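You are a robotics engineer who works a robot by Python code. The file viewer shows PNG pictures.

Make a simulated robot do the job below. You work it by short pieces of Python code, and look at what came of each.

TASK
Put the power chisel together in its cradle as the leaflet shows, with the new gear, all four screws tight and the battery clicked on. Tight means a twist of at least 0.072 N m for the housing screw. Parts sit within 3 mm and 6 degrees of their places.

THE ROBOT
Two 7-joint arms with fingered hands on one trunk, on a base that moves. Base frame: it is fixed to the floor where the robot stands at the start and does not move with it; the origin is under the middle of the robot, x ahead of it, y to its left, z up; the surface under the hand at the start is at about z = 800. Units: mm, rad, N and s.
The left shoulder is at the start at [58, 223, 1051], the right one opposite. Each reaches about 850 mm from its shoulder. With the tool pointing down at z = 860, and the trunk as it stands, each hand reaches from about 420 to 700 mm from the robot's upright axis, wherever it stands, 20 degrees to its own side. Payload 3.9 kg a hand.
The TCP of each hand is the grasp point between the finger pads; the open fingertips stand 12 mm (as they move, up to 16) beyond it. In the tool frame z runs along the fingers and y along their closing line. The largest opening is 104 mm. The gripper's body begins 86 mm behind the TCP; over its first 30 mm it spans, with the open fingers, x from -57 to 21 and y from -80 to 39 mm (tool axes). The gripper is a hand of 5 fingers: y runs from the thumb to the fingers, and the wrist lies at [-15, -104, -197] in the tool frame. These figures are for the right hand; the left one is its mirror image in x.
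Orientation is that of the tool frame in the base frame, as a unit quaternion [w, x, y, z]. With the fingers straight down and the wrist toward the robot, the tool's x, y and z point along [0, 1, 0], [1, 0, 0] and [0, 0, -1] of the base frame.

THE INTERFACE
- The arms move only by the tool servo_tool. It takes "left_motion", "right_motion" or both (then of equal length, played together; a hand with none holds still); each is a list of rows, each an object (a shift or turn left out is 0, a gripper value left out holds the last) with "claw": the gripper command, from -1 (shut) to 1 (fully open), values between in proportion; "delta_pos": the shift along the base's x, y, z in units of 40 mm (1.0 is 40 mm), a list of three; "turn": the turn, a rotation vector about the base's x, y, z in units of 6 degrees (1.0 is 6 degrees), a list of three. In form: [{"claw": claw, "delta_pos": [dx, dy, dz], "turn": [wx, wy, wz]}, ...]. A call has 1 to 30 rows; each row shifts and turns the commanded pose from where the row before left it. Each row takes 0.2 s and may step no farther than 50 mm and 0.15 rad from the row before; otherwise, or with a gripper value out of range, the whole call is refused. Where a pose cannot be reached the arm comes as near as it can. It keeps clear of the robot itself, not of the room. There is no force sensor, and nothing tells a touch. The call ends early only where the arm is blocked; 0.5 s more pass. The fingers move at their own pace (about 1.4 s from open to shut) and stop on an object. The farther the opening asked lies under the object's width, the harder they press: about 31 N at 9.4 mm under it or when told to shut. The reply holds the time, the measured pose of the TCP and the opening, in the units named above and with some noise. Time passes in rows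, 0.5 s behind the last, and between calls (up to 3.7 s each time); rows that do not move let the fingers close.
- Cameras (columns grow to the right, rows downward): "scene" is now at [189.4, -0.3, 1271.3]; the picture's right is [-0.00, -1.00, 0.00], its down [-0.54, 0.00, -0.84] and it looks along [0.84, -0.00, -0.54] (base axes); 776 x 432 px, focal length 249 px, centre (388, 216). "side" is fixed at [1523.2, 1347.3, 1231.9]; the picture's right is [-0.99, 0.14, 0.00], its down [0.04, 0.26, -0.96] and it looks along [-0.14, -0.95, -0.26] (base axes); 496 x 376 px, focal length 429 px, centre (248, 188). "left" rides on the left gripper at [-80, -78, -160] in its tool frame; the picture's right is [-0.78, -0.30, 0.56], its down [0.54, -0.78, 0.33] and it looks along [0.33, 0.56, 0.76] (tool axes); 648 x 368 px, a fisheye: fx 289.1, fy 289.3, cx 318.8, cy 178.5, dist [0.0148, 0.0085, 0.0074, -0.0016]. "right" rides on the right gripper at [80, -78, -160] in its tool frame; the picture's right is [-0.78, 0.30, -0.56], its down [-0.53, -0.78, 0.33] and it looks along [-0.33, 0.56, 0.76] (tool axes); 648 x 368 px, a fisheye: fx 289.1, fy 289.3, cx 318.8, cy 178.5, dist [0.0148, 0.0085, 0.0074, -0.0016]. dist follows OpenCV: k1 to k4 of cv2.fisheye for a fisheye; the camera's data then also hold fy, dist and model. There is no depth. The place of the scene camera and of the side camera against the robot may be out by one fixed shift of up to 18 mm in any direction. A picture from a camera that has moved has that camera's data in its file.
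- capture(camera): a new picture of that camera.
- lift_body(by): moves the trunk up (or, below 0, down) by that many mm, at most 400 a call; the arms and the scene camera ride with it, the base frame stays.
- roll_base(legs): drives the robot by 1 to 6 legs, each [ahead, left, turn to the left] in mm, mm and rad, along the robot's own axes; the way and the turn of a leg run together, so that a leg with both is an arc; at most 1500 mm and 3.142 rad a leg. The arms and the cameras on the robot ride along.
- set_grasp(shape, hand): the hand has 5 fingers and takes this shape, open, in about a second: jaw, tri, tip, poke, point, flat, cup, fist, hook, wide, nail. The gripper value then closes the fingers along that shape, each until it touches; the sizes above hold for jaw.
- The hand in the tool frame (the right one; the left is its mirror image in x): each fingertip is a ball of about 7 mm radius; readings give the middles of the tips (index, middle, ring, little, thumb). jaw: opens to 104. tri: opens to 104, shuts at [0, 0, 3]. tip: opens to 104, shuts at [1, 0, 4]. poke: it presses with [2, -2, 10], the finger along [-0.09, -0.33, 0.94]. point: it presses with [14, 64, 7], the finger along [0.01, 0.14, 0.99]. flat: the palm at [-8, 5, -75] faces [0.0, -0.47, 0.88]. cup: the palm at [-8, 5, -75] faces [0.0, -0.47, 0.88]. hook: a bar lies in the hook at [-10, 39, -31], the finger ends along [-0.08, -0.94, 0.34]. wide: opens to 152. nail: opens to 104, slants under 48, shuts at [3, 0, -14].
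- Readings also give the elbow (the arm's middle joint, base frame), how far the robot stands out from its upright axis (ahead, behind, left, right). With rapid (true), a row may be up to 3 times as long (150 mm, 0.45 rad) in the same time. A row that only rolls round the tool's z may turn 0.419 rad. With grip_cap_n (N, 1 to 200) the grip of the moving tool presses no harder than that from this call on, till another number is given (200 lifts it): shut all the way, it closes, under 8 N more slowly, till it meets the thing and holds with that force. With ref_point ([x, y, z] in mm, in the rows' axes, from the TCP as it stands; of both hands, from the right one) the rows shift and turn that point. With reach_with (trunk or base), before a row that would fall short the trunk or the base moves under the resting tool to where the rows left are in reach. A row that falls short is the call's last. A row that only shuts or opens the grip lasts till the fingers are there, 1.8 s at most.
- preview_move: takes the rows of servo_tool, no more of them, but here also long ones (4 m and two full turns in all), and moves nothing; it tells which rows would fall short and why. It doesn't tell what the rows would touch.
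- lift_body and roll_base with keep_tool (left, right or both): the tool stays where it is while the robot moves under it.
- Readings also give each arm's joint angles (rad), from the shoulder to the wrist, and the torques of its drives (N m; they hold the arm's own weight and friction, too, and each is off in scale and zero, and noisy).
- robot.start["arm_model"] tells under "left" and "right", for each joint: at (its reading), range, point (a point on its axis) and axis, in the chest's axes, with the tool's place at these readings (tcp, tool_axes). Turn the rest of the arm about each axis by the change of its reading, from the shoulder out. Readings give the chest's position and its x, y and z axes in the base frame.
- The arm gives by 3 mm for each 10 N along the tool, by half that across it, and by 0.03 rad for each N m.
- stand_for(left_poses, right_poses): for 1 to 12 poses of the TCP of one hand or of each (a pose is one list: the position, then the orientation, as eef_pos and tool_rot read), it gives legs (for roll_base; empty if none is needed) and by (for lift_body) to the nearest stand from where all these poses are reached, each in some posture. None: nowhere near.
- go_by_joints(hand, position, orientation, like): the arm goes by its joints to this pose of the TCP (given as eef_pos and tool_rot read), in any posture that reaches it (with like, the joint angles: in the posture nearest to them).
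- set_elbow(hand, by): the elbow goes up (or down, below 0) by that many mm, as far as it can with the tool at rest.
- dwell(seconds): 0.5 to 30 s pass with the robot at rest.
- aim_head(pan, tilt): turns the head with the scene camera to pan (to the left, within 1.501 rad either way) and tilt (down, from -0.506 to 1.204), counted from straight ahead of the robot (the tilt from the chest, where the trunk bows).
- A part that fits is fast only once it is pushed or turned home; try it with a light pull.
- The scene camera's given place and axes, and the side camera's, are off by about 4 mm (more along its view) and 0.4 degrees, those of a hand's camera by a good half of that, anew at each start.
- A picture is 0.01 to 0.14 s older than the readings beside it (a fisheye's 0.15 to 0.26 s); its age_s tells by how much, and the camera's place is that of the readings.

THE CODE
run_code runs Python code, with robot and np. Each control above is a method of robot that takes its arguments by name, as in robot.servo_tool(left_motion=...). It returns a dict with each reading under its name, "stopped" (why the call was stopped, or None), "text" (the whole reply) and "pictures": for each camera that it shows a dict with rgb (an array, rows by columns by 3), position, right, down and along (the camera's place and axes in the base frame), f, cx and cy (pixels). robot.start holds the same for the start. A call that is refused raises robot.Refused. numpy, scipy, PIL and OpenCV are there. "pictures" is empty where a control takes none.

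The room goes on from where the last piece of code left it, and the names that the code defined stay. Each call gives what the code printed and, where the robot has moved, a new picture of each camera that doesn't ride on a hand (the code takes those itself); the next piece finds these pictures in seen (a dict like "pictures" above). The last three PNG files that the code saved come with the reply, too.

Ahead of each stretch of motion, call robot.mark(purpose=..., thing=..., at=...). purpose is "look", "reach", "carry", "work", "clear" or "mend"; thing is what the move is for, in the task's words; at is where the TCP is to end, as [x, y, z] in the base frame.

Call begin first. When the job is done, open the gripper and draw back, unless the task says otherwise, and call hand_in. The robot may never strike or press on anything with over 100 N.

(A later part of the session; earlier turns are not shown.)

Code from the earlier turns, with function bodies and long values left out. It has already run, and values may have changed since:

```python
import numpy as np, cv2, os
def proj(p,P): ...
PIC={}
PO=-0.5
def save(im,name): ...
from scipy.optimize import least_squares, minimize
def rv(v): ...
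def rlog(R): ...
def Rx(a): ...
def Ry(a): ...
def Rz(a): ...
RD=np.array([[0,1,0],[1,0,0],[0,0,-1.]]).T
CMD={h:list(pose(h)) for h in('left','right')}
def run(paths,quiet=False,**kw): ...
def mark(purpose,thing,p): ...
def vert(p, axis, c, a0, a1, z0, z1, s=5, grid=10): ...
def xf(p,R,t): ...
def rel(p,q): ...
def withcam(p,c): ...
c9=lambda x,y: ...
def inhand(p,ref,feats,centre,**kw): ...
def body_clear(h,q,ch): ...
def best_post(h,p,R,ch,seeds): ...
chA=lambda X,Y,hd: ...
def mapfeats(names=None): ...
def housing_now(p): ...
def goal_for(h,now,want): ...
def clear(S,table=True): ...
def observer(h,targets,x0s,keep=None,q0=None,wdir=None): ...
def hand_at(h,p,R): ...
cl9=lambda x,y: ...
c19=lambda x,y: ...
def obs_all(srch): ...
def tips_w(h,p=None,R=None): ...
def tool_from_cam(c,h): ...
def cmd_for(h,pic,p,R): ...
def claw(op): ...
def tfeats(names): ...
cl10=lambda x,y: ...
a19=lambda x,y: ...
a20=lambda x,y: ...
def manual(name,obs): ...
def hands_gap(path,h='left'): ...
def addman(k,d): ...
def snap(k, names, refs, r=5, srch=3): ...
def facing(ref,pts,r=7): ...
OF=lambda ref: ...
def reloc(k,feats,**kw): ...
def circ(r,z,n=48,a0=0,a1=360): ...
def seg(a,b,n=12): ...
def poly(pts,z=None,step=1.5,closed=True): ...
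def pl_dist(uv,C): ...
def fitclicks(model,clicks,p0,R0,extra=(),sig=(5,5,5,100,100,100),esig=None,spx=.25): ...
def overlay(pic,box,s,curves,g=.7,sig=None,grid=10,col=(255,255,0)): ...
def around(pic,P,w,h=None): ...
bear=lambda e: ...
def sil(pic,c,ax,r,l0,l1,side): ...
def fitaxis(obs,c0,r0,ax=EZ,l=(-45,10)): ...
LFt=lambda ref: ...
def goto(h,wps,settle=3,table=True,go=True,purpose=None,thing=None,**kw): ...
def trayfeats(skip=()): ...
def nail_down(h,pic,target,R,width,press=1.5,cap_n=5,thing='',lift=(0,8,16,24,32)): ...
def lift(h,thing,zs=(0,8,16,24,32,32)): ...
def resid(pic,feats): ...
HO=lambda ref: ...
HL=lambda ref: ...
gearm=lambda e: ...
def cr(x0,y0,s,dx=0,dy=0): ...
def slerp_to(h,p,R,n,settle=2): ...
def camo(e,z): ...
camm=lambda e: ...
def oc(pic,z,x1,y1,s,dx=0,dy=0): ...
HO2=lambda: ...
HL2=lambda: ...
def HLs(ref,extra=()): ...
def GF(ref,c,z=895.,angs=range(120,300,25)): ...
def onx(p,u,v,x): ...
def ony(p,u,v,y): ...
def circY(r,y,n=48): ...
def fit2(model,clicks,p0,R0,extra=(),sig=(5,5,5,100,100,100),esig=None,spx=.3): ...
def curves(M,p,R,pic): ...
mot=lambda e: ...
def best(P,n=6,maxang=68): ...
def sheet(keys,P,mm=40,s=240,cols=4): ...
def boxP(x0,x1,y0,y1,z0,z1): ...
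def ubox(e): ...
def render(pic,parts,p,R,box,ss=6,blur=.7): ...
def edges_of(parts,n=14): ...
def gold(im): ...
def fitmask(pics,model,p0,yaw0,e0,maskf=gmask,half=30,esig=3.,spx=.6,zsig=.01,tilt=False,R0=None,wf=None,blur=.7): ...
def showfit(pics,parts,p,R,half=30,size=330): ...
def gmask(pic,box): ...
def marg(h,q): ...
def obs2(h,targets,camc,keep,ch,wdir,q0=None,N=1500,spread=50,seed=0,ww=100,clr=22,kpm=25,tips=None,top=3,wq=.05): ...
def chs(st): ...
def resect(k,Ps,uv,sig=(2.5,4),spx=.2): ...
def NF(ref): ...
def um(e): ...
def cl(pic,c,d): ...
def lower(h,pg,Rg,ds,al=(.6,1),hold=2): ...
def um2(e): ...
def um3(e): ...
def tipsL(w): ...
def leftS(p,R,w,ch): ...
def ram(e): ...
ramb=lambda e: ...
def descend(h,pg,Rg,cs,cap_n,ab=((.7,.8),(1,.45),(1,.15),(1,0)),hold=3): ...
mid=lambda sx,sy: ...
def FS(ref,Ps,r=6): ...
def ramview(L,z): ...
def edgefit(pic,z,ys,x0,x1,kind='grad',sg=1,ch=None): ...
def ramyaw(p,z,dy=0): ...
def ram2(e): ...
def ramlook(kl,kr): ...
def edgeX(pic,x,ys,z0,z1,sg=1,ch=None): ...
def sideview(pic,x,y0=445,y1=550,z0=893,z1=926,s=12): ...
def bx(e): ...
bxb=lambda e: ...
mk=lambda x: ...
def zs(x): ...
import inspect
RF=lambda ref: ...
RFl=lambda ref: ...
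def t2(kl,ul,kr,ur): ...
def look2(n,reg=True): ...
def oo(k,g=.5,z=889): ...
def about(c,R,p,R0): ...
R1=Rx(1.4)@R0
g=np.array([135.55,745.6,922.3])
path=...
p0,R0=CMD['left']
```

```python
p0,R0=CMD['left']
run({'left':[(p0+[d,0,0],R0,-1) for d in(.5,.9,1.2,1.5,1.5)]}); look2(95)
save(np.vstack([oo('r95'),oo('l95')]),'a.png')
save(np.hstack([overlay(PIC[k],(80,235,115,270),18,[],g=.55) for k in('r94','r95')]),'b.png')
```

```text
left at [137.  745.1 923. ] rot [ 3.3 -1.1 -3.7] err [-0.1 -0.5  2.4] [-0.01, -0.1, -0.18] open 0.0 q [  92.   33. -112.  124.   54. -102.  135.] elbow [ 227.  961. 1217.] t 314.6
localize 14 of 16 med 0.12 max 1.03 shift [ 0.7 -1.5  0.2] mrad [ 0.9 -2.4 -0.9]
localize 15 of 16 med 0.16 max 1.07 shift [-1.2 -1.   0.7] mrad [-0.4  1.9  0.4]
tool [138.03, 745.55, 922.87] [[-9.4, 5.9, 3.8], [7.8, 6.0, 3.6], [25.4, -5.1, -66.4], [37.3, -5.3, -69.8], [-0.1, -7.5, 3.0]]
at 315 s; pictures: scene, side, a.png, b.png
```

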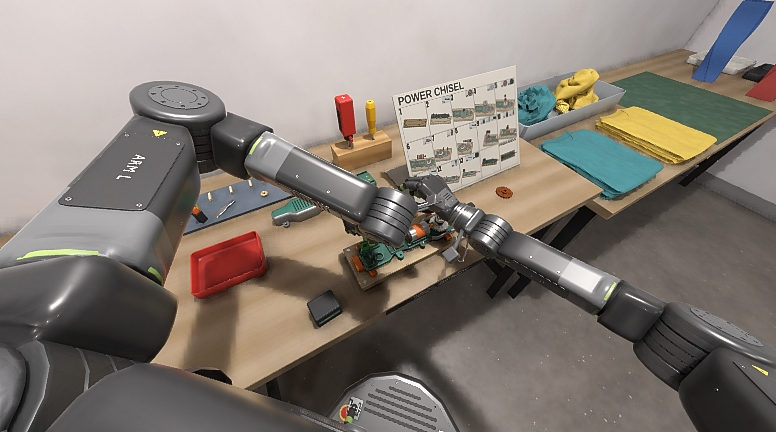

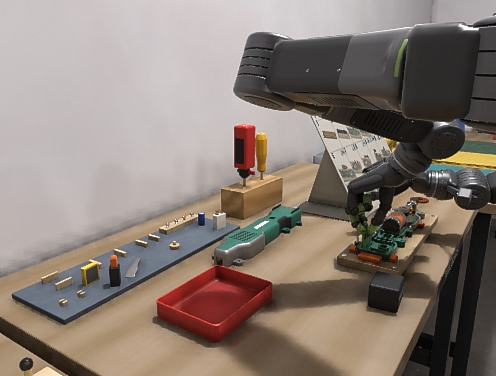

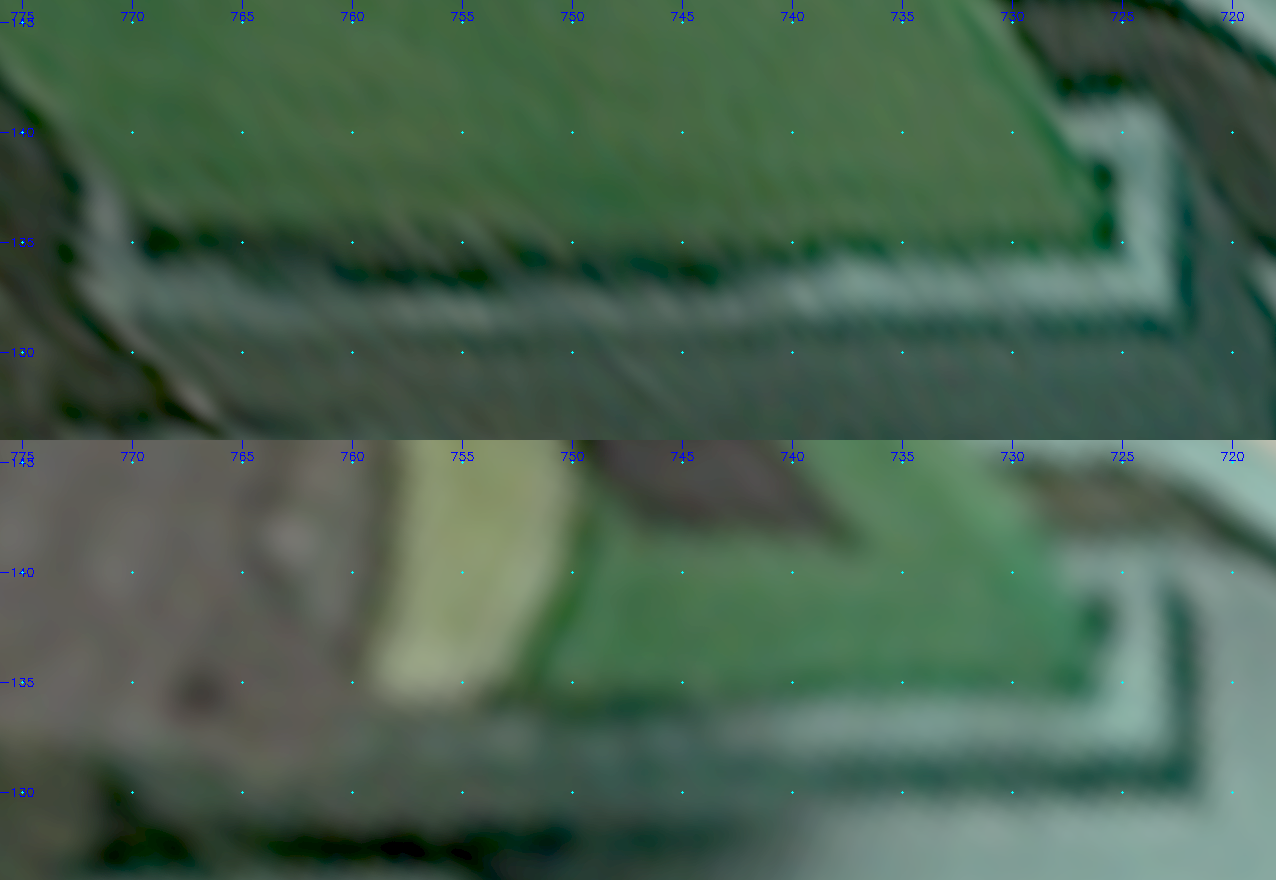

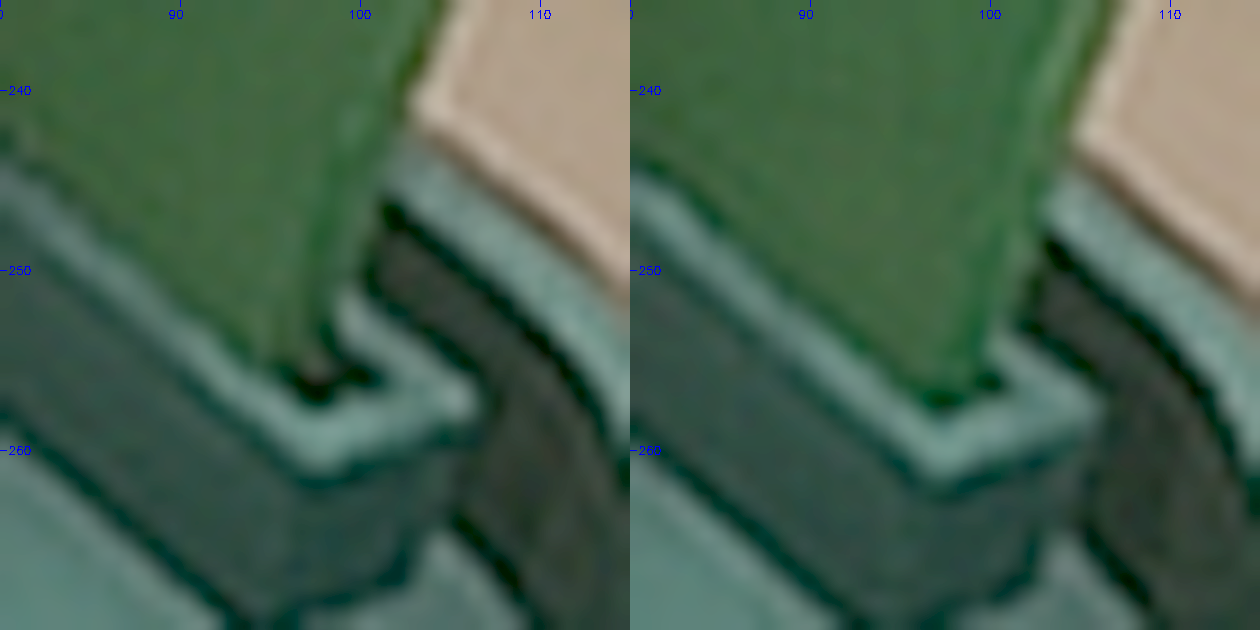

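```python
p0,R0=CMD['left']
run({'left':[(p0+[d,0,0],R0,-1) for d in(.4,.8,1.1,1.1)]}); look2(96)
save(np.vstack([oo('r96'),oo('l96')]),'a.png')
save(np.hstack([overlay(PIC['l96'],(320,200,400,280),8,[]),overlay(PIC['r96'],(35,190,125,280),8,[],g=.55)[:640]]),'b.png')
```

```text
left at [138.6 746.3 923.2] rot [ 3.4 -1.1 -3.6] err [0.4 0.7 2.6] [0.09, -0.15, -0.07] open 0.0 q [  92.   33. -112.  124.   54. -102.  135.] elbow [ 227.  961. 1217.] t 315.4
localize 14 of 16 med 0.11 max 1.01 shift [ 0.7 -1.4 -0.6] mrad [ 1.3 -1.8 -0. ]
localize 15 of 16 med 0.19 max 1.05 shift [-0.1 -0.8 -0.8] mrad [-1.1  1.8  2.1]
tool [138.86, 745.07, 922.85] [[-9.4, 5.9, 3.8], [7.8, 6.0, 3.6], [25.4, -5.1, -66.4], [37.3, -5.3, -69.8], [-0.1, -7.5, 3.0]]
at 315 s; pictures: scene, side, a.png, b.png
```

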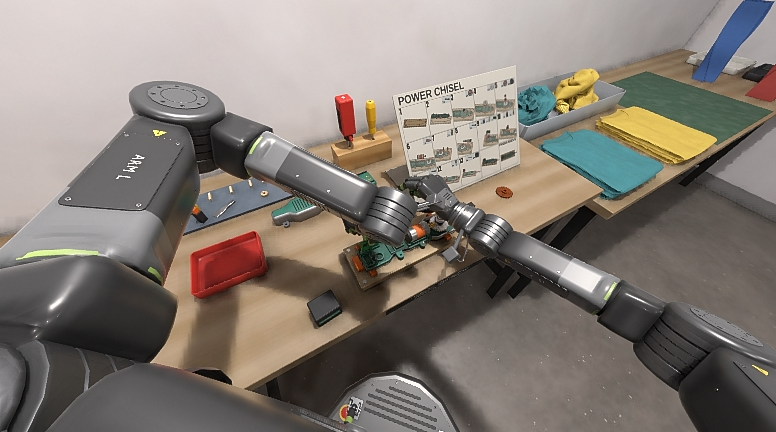

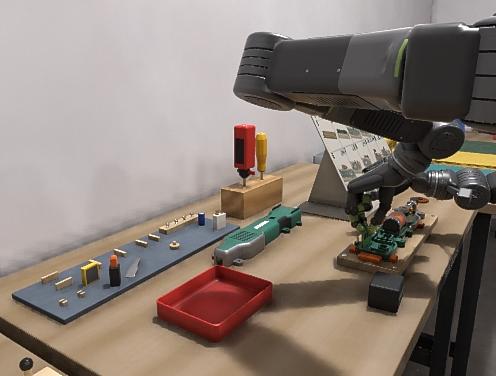

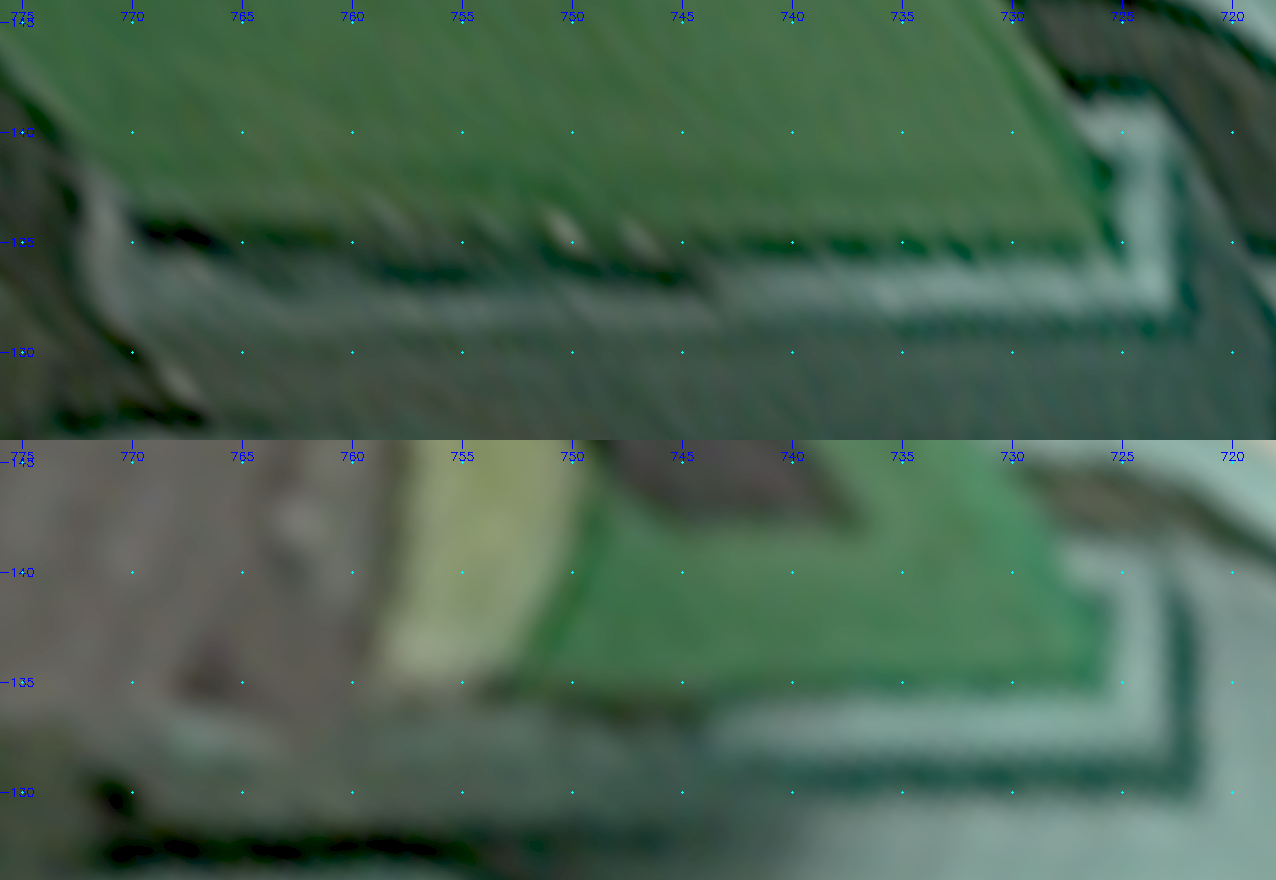

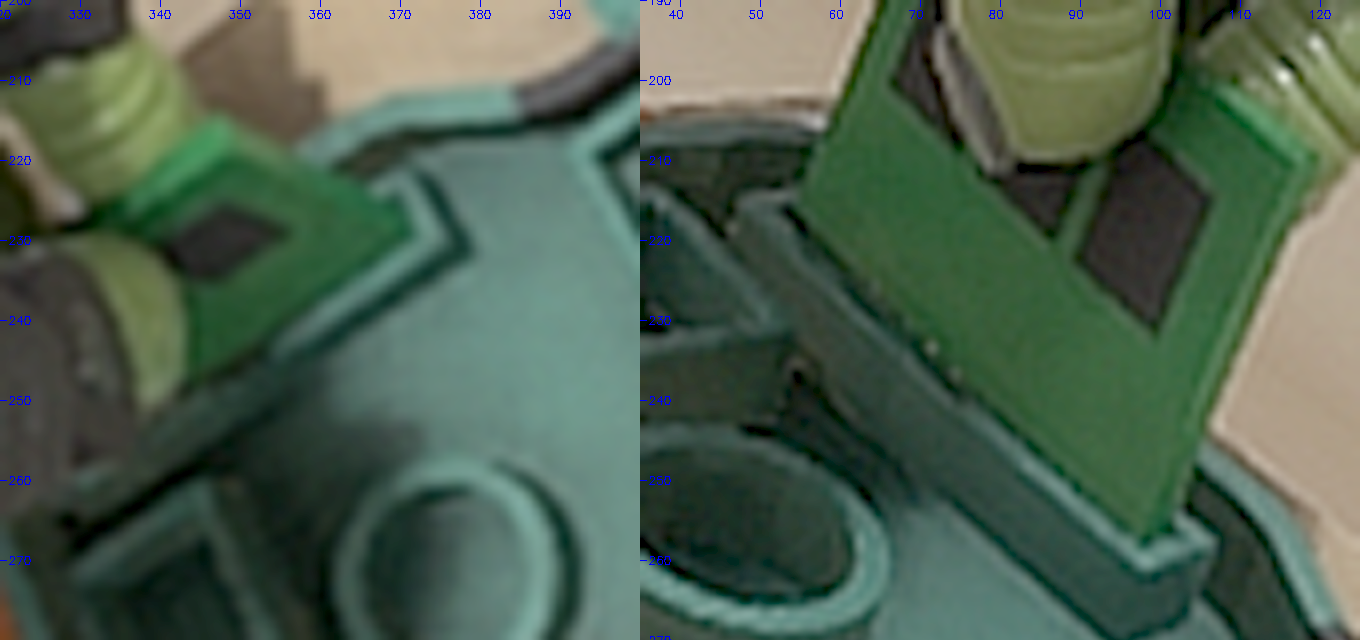

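```python
p0,R0=CMD['left']
run({'left':[(p0+[d,-.1,z],R0,-1) for d,z in((-.6,-.3),(-1.1,-.6),(-1.5,-.8),(-1.8,-.9),(-2.,-1.),(-2.,-1.))]}); look2(97)
save(np.vstack([oo('r97'),oo('l97')]),'a.png')
save(np.hstack([overlay(PIC['l97'],(320,200,400,280),8,[]),overlay(PIC['r97'],(35,190,125,280),8,[],g=.55)[:640]]),'b.png')
```

```text
left at [138.3 746.4 923. ] rot [ 3.2 -1.2 -3.7] err [2.  0.9 3.4] [-0.06, -0.2, -0.18] open 0.0 q [  92.   33. -112.  124.   54. -102.  135.] elbow [ 227.  961. 1217.] t 316.9
localize 14 of 16 med 0.15 max 0.94 shift [ 0.5 -1.4 -0.5] mrad [ 0.6 -2.2 -0.6]
localize 15 of 16 med 0.12 max 0.94 shift [-0.1 -0.9 -0.7] mrad [-0.9  1.6  2.4]
tool [138.47, 745.12, 922.8] [[-9.4, 5.9, 3.8], [9.3, 5.9, 4.5], [25.4, -5.1, -66.4], [37.3, -5.3, -69.8], [-0.1, -7.5, 3.0]]
at 317 s; pictures: scene, side, a.png, b.png
```

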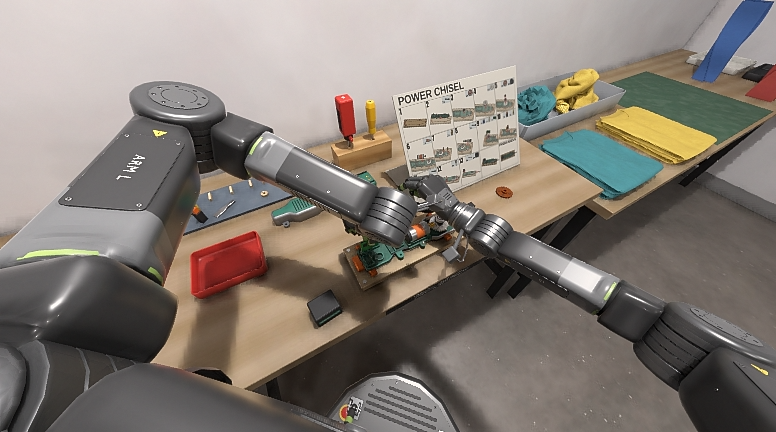

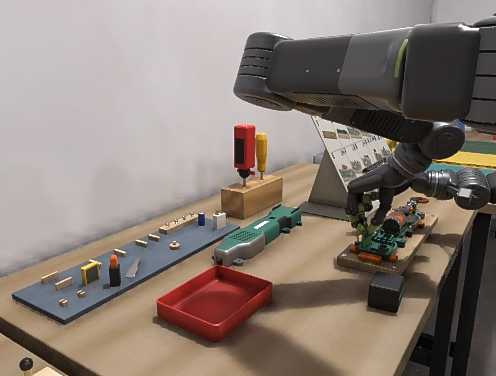

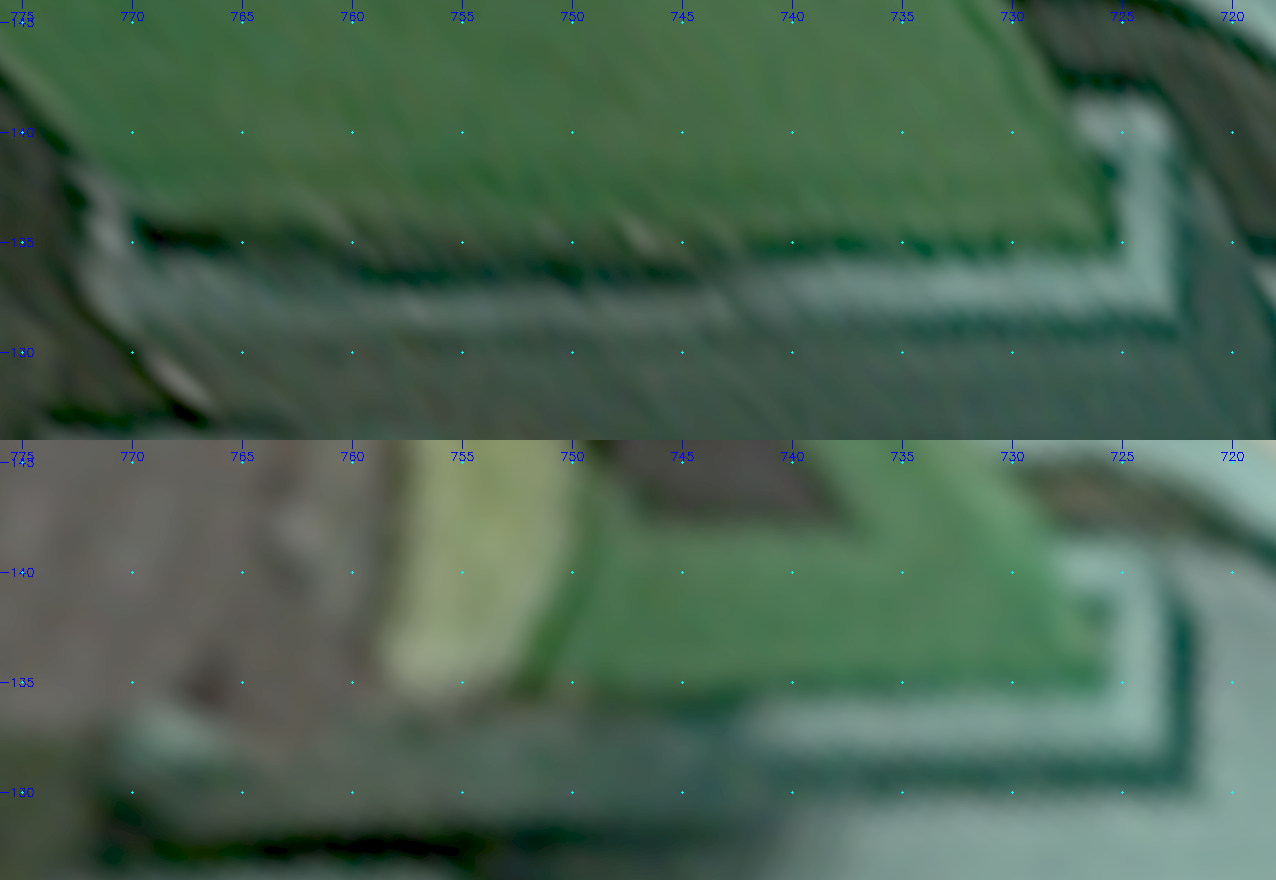

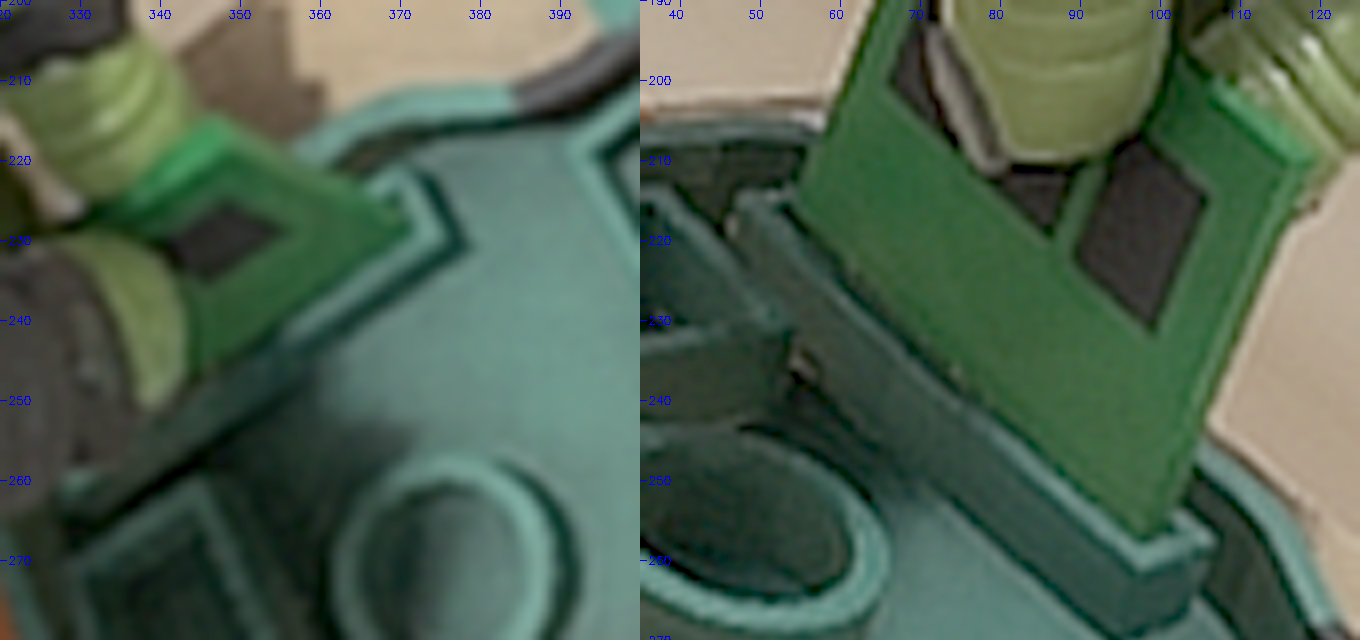

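```python
p0,R0=CMD['left']
run({'left':[(p0+[d,0,0],R0,-1) for d in(-.4,-.8,-1.1,-1.4,-1.4)]}); look2(98)
save(np.vstack([oo('r98'),oo('l98')]),'a.png')
save(np.hstack([overlay(PIC['l98'],(320,200,400,280),8,[]),overlay(PIC['r98'],(35,190,125,280),8,[],g=.55)[:640]]),'b.png')
```

```text
left at [136.7 745.8 921.3] rot [ 3.3 -1.1 -3.6] err [1.8 0.3 1.7] [-0.01, -0.1, -0.07] open 0.0 q [  92.   33. -112.  124.   54. -102.  135.] elbow [ 229.  961. 1217.] t 318.0
localize 13 of 16 med 0.12 max 1.0 shift [ 0.4 -1.3 -0.2] mrad [ 0.9 -1.9  0.4]
localize 15 of 16 med 0.22 max 1.04 shift [ 0.7 -0.7  0.1] mrad [0.2 0.4 1.3]
tool [137.13, 744.85, 922.71] [[-9.4, 5.9, 3.8], [10.5, 6.5, 4.6], [25.4, -5.1, -66.4], [37.3, -5.3, -69.8], [-0.1, -7.5, 3.0]]
at 318 s; pictures: scene, side, a.png, b.png
```

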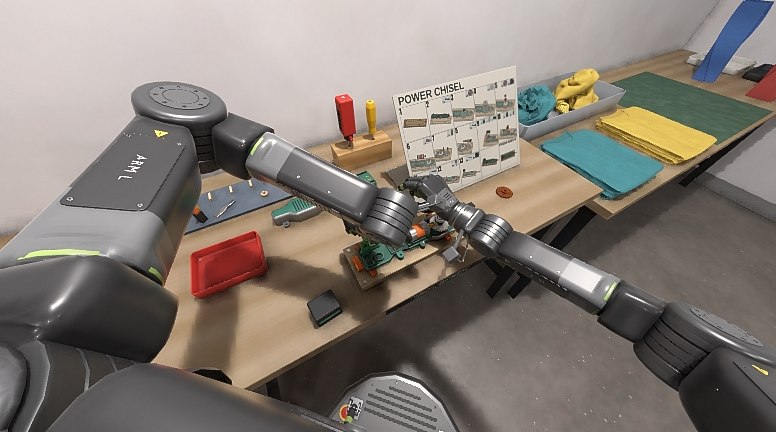

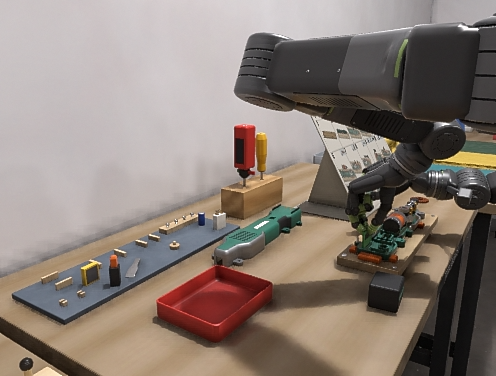

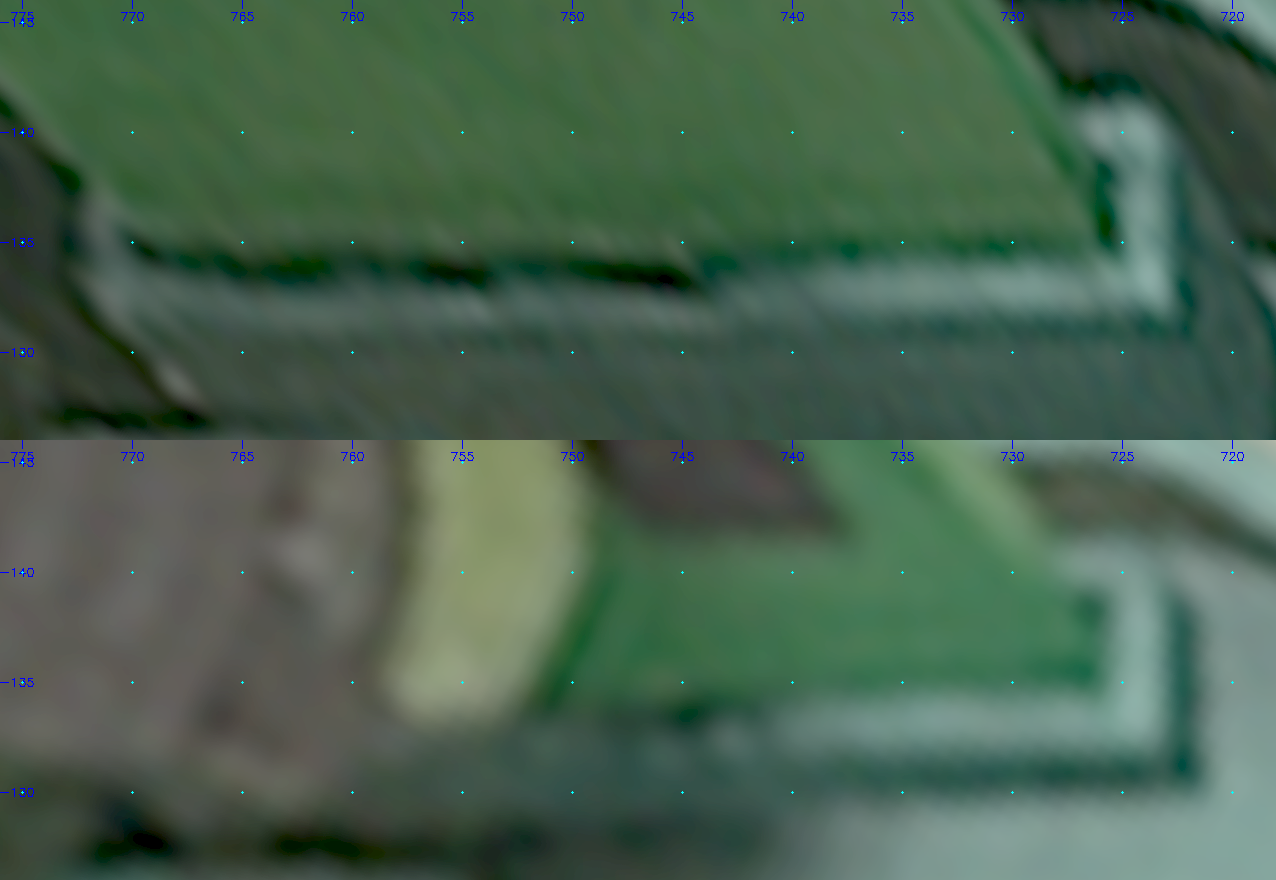

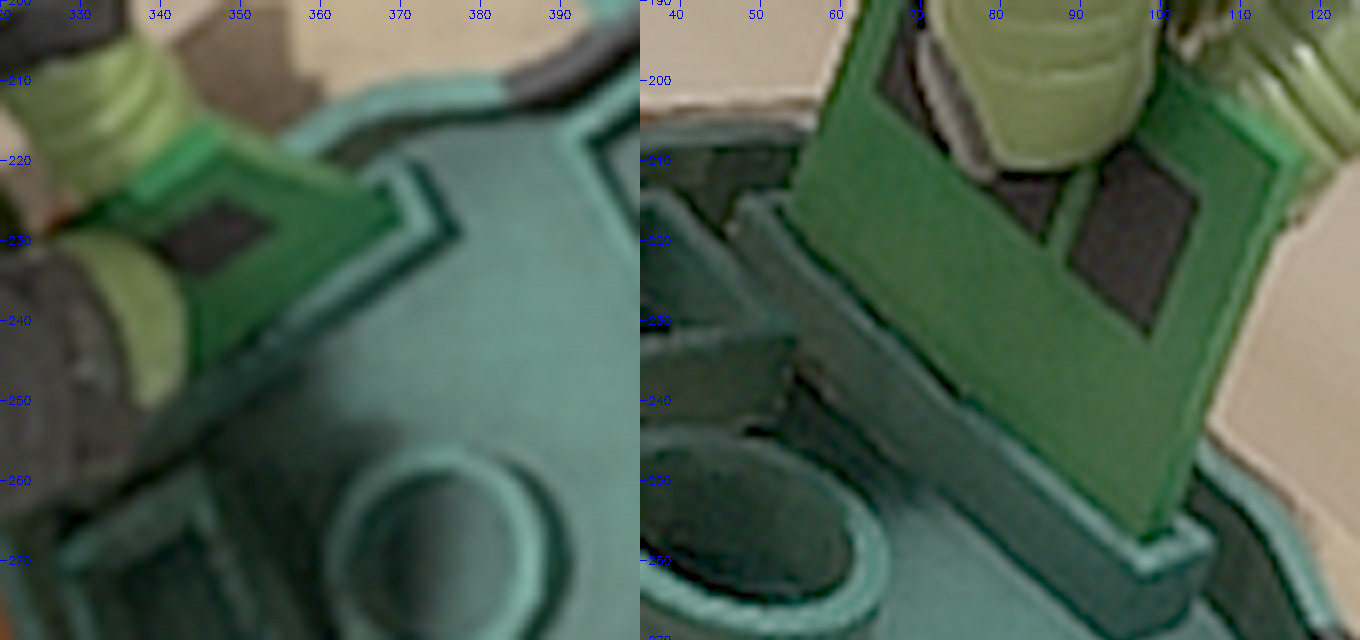

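```python
p0,R0=CMD['left']
run({'left':[(p0+[d,y,0],R0,-1) for d,y in((0,-.8),(-.1,-1.4),(-.3,-1.8),(-.5,-2.),(-.7,-2.),(-.7,-2.))]}); look2(99)
save(np.vstack([oo('r99'),oo('l99')]),'a.png')
save(np.hstack([overlay(PIC['l99'],(320,200,400,280),8,[]),overlay(PIC['r99'],(35,190,125,280),8,[],g=.55)[:640]]),'b.png')
```

```text
left at [135.2 745.3 922.2] rot [ 3.3 -1.1 -3.6] err [1.1 1.8 2.6] [-0.01, -0.1, -0.07] open 0.0 q [  92.   33. -111.  124.   54. -102.  135.] elbow [ 227.  961. 1217.] t 319.3
localize 13 of 16 med 0.12 max 0.99 shift [ 0.5 -1.6 -0.4] mrad [ 0.8 -1.3 -0. ]
localize 15 of 16 med 0.21 max 1.22 shift [-0.2 -0.3  0.9] mrad [0.3 0.7 1.2]
tool [136.39, 744.73, 922.74] [[-9.4, 5.9, 3.8], [9.9, 4.3, 4.0], [25.4, -5.1, -66.4], [37.3, -5.3, -69.8], [-0.1, -7.5, 3.0]]
at 319 s; pictures: scene, side, a.png, b.png
```

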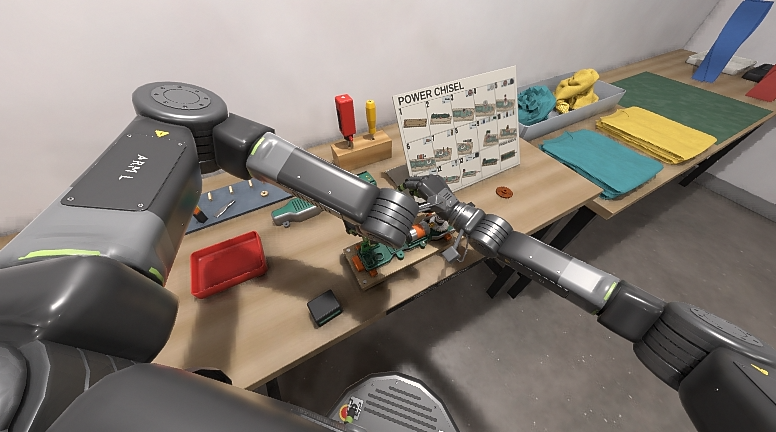

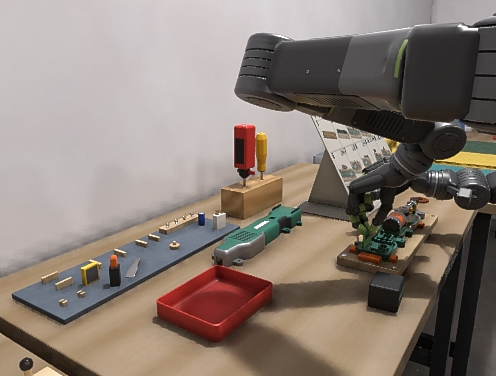

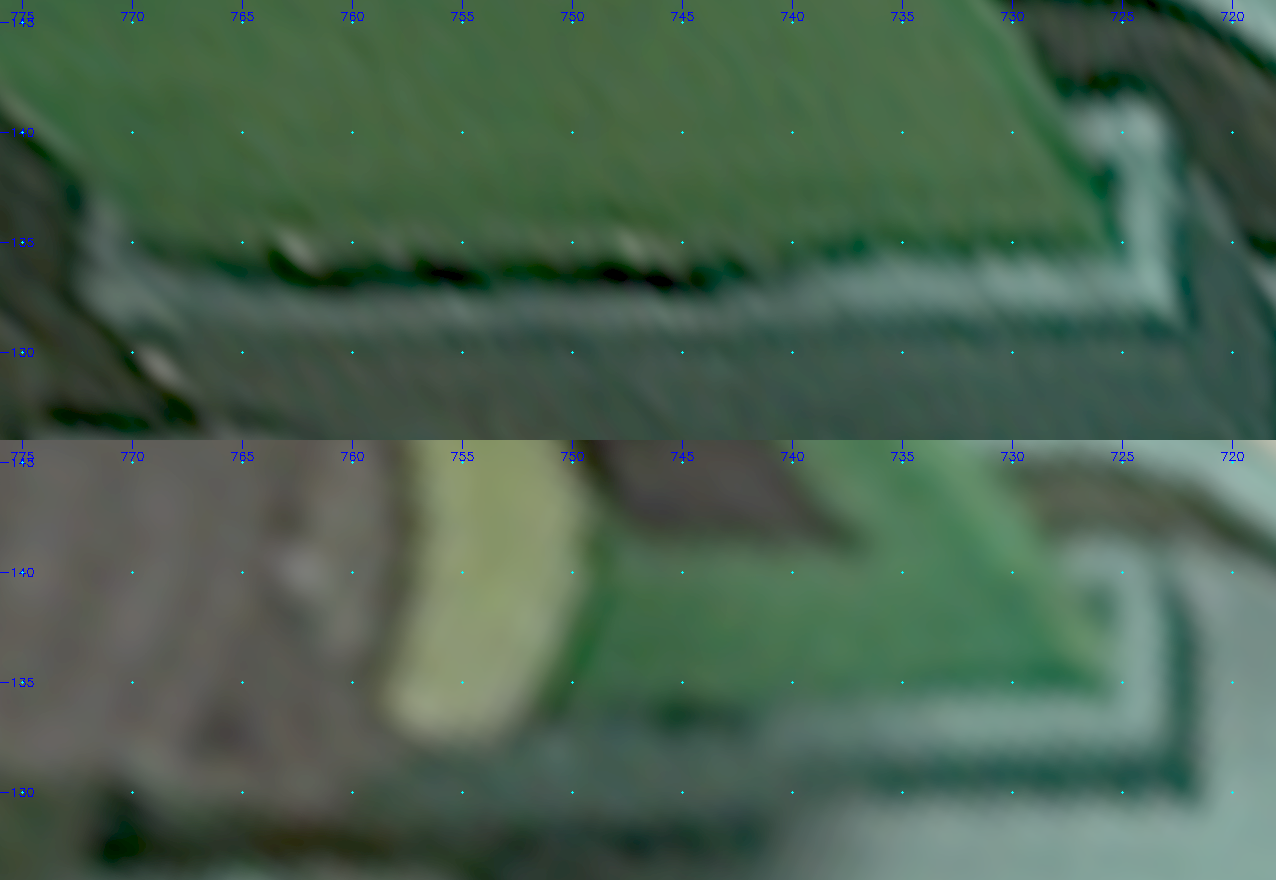

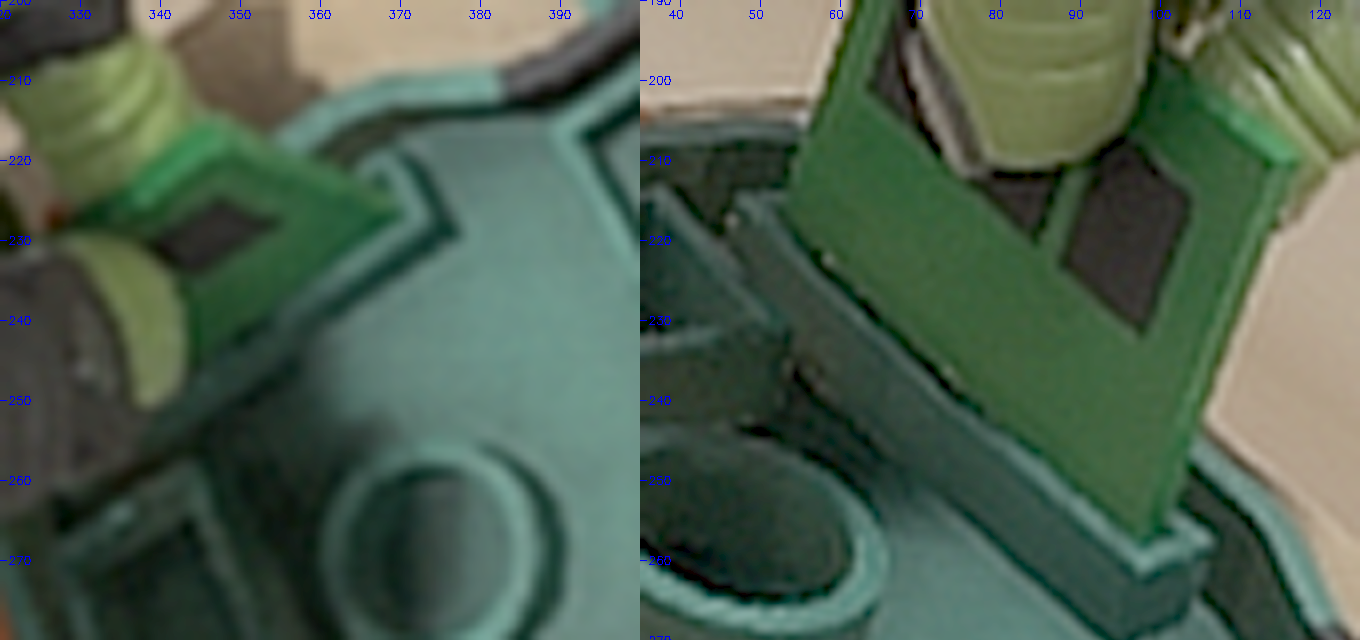

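```python
from scipy.ndimage import map_coordinates, gaussian_filter1d
def lin(pic):
    if 'lin' not in pic: pic['lin']=(pic['rgb'].astype(np.float32)/255)**2.2
    return pic['lin']
def findedge(pic,A,B,n,ch,sgn,srch=2.5):
    """points on the image edge near the 3D segment A-B. sgn: +1 if channel rises toward the left normal"""
    g=lin(pic)@np.array(ch,np.float32); P=np.linspace(A,B,n); uv=proj(pic,P); t=uv[-1]-uv[0]; t/=np.linalg.norm(t); nn=np.array([t[1],-t[0]]); out=[]
    s=np.arange(-srch-1.5,srch+1.51,.1)
    for u in uv:
        v=np.mean([map_coordinates(g,[(u[1]+s*nn[1]+k*t[1]+PO),(u[0]+s*nn[0]+k*t[0]+PO)],order=3) for k in(-.7,0,.7)],0)
        d=np.gradient(gaussian_filter1d(v,4)); d=np.abs(d) if sgn==0 else d*sgn; d[:15]=0; d[-15:]=0; i=d.argmax()
        w=np.where(np.abs(s-s[i])<1.6,np.maximum(d-.4*d[i],0),0); out.append(u+nn*(w*s).sum()/(w.sum()+1e-12))
    return np.array(out)
# chip corners from r92 on the near face plane
cR=cr(45,165,11)
for nm,q in dict(c3_tf=(705,572),c3_bf=(635,772),c3_br=(515,662),c3_tr=(597,485),c2_bf=(483,640),c1_br=(243,430),tnf=(815,522),bnf=(618,1050),bnr=(125,590),tnr=(305,97)).items():
    print(nm,onx(PIC['r92'],*cR([q])[0],135.1).round(1))
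print(PO)
```

```text
c3_tf [135.1 727.4 914.6]
c3_bf [135.1 727.2 902.9]
c3_br [135.1 736.8 903.3]
c3_tr [135.1 735.7 914.5]
c2_bf [135.1 739.3 903. ]
c1_br [135.1 760.4 902.8]
tnf [135.1 722.3 920.6]
bnf [135.1 722.6 888.8]
bnr [135.1 765.4 889.5]
tnr [135.1 764.6 920.7]
-0.5
at 319 s; pictures: none, as the robot has not moved
```

```python
def pcb_edges(d):
    L,H,T,cf,cb,ct,c3r,c1r,c2f=d; y0=-L/2
    V=lambda x,y,z:np.array([x,y,z],float)
    E={'r':[('vr',V(0,L/2,15),V(0,L/2,28),(1,0,0)),('vf',V(T,y0,12),V(T,y0,27),(1,0,0)),
        ('c3f',V(0,y0+cf,cb+2),V(0,y0+cf,ct-2),(0,1,0)),('c3r',V(0,y0+c3r,cb+2),V(0,y0+c3r,ct-5),(0,1,0)),('c3b',V(0,y0+cf+2,cb),V(0,y0+c3r-2,cb),(0,1,0)),('c3t',V(0,y0+cf+2,ct),V(0,y0+c3r-3,ct),(0,1,0)),
        ('c2f',V(0,y0+c2f,cb+1.5),V(0,y0+c2f,cb+4),(0,1,0)),('c2b',V(0,y0+c2f+1.5,cb),V(0,y0+c2f+5,cb),(0,1,0)),('c1b',V(0,y0+c1r-5,cb),V(0,y0+c1r-1.5,cb),(0,1,0)),('c1r',V(0,y0+c1r,cb+2),V(0,y0+c1r,ct-4),(0,1,0)),('tn',V(0,y0+2,H),V(0,y0+6,H),(0,1,0))],
       'l':[('c3f',V(0,y0+cf,cb+3),V(0,y0+cf,ct-3),(0,1,0)),('c3r',V(0,y0+c3r,cb+3),V(0,y0+c3r,cb+6),(0,1,0)),('c3b',V(0,y0+cf+2.5,cb),V(0,y0+c3r-2.5,cb),(0,1,0)),('c3t',V(0,y0+cf+2.5,ct),V(0,y0+c3r-2.5,ct),(0,1,0)),('tn',V(0,y0+2,H),V(0,y0+6,H),(0,1,0))]}
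    return E
D0=np.array([43.,31.7,3.,4.8,14.,25.7,13.8,38.,16.8])
frames=[87,88,89,90,91,92,93,94,95,96,97,98,99]
init={87:(134.5,748.6,896.5,0,1,3.),88:(134.5,747.9,890.4,0,1,1.5),89:(135.3,747.8,889,0,1,0),90:(134.6,747.2,888.8,0,1,0),91:(134.5,747.3,890.6,1.5,1,.5),92:(135.1,744,889,0,1,.5),93:(134.3,749.8,890,3,1,.5),94:(134.2,749,889.8,2.3,1,.5),95:(134.8,747.8,889.3,.8,2.5,0),96:(135.3,747.3,889,.5,3.5,-1),97:(135.2,747.3,889,.5,3,-1),98:(134.7,747.3,889,.3,1.5,0),99:(134.5,747.2,889,.3,1,.3)}
PS={k:np.array(v,float) for k,v in init.items()}
Rof=lambda x:rv(np.radians(x[3:6]))
def collect(n,x,d,srch):
    out=[]
    for c,es in pcb_edges(d).items():
        pic=PIC[c+str(n)]
        for i,(nm,A,B,ch) in enumerate(es):
            A,B=x[:3]+Rof(x)@A,x[:3]+Rof(x)@B; m=max(2,int(np.linalg.norm(A-B)/2.5))
            # polarity from the model
            uv=proj(pic,np.array([A,B])); t=uv[1]-uv[0]; nn=np.array([t[1],-t[0]])
            inside={'vr':(0,1,0),'vf':(0,-1,0),'c3f':(0,-1,0),'c3r':(0,1,0),'c3b':(0,0,-1),'c3t':(0,0,1),'c2f':(0,-1,0),'c2b':(0,0,-1),'c1b':(0,0,-1),'c1r':(0,1,0),'tn':(0,0,1)}[nm]
            sg=np.sign((proj(pic,A+np.array(inside))-uv[0])@nn)
            out.append((c,i,findedge(pic,A,B,m,ch,sg,srch)))
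    return out
def res_frame(n,x,d,obs):
    E=pcb_edges(d); r=[]
    for c,i,uv in obs:
        _,A,B,_=E[c][i]; ab=proj(PIC[c+str(n)],np.array([x[:3]+Rof(x)@A,x[:3]+Rof(x)@B])); t=ab[1]-ab[0]; t/=np.linalg.norm(t)
        r.append((uv-ab[0])@np.array([t[1],-t[0]]))
    return np.concatenate(r)
d=D0.copy(); OB={}
for it,srch in enumerate((2.5,1.5)):
    for n in frames: OB[n]=collect(n,PS[n],d,srch)
    def f(z):
        dd=z[:9]; return np.concatenate([res_frame(n,z[9+6*i:15+6*i],dd,OB[n])/.2 for i,n in enumerate(frames)]+[(dd-D0)/np.array([.5,.02,.3,.5,.5,.5,.5,.5,.5])]+[(z[9:]-np.concatenate([init[n] for n in frames]))/3])
    o=least_squares(f,np.r_[d,np.concatenate([PS[n] for n in frames])],loss='soft_l1',max_nfev=15); d=o.x[:9]
    for i,n in enumerate(frames): PS[n]=o.x[9+6*i:15+6*i]
print(d.round(2))
for n in frames:
    x=PS[n]; R=Rof(x); print(n,'front',(x[:3]+R@[0,-d[0]/2,0]).round(2).tolist(),'rear',(x[:3]+R@[0,d[0]/2,0]).round(2).tolist(),'rot',x[3:].round(1).tolist(),'rms',res_frame(n,x,d,OB[n]).std().round(2))
```

```text
[43.5 31.7  3.5  4.8 13.9 25.8 15.  38.8 16.6]
87 front [135.0, 726.92, 896.44] rear [132.57, 770.4, 896.33] rot [-0.2, 2.6, 3.2] rms 0.19
88 front [134.24, 726.47, 890.22] rear [133.91, 770.02, 890.07] rot [-0.2, 1.7, 0.4] rms 0.23
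89 front [133.77, 725.4, 889.29] rear [134.68, 768.93, 888.71] rot [-0.7, 1.5, -1.2] rms 0.24
90 front [132.93, 724.85, 889.3] rear [134.0, 768.38, 889.08] rot [-0.3, 2.4, -1.4] rms 0.23
91 front [133.16, 724.96, 891.01] rear [134.23, 768.49, 890.95] rot [-0.1, 1.6, -1.4] rms 0.24
92 front [133.92, 721.94, 889.26] rear [134.63, 765.48, 888.68] rot [-0.7, 2.1, -0.9] rms 0.21
93 front [132.97, 727.61, 889.31] rear [133.82, 771.1, 891.21] rot [2.5, 1.9, -1.1] rms 0.22
94 front [132.72, 726.98, 889.14] rear [134.28, 770.46, 890.98] rot [2.5, 1.6, -2.0] rms 0.27
95 front [133.04, 725.42, 889.25] rear [135.05, 768.92, 889.48] rot [0.4, 3.2, -2.6] rms 0.23
96 front [133.45, 725.21, 889.23] rear [135.16, 768.72, 889.56] rot [0.5, 4.5, -2.2] rms 0.23
97 front [133.6, 725.39, 889.06] rear [135.25, 768.9, 889.43] rot [0.6, 4.0, -2.2] rms 0.26
98 front [133.6, 725.33, 889.05] rear [134.22, 768.87, 889.11] rot [0.1, 2.4, -0.8] rms 0.29
99 front [133.58, 725.25, 889.08] rear [133.97, 768.8, 889.12] rot [0.1, 1.0, -0.5] rms 0.27
at 319 s; pictures: none, as the robot has not moved
```

```python
def pcbfit(n,x0):
    x=np.array(x0,float)
    for srch in(2.5,1.5):
        ob=collect(n,x,d_pcb,srch); x=least_squares(lambda z:np.r_[res_frame(n,z,d_pcb,ob)/.2,(z-np.array(x0))/3],x,loss='soft_l1').x
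    R=Rof(x); PS[n]=x; print(n,'front',(x[:3]+R@[0,-d_pcb[0]/2,0]).round(2).tolist(),'rear',(x[:3]+R@[0,d_pcb[0]/2,0]).round(2).tolist(),'rot',x[3:].round(1).tolist(),'rms',res_frame(n,x,d_pcb,ob).std().round(2)); return x
d_pcb=d.copy()
p0,R0=CMD['left']; R1=Ry(-1.4)@Rz(1.55)@R0; g=np.array([135.65,745.3,923.6])
mark('mend','PCB',g)
path=[(p0+[0.3,0.5,3.5],R0,-1),(p0+[0.8,1.2,6],R0,-1),(g+[0,0,3],R1,-1),(g+[0,0,2.6],R1,-1),(g+[0,0,1.3],R1,-1),(g,R1,-1),(g,R1,-1)]
run({'left':path}); look2(100); pcbfit(100,(134.5,748.5,890.5,1.5,.5,.4))
save(np.vstack([oo('r100'),oo('l100')]),'a.png')
```

```text
left at [136.4 746.6 923.1] rot [ 3.5 -2.  -2.2] err [ 0.7  1.3 -0.5] [0.16, 0.29, -0.26] open 0.5 q [  92.   32. -111.  124.   55. -104.  137.] elbow [ 226.  958. 1214.] t 320.8
localize 13 of 16 med 0.1 max 1.0 shift [ 0.5 -1.5 -0.4] mrad [ 0.5 -1.7 -0.1]
localize 15 of 16 med 0.14 max 1.15 shift [-0.1 -0.1  2. ] mrad [0.7 0.4 0.2]
tool [136.97, 745.2, 925.57] [[-8.7, 6.8, 5.5], [9.9, 4.3, 4.0], [25.4, -5.1, -66.4], [37.3, -5.3, -69.8], [-0.1, -7.5, 3.0]]
100 front [134.72, 725.83, 891.58] rear [133.05, 769.33, 892.4] rot [1.1, 1.2, 2.2] rms 0.21
at 321 s; pictures: scene, side, a.png
```

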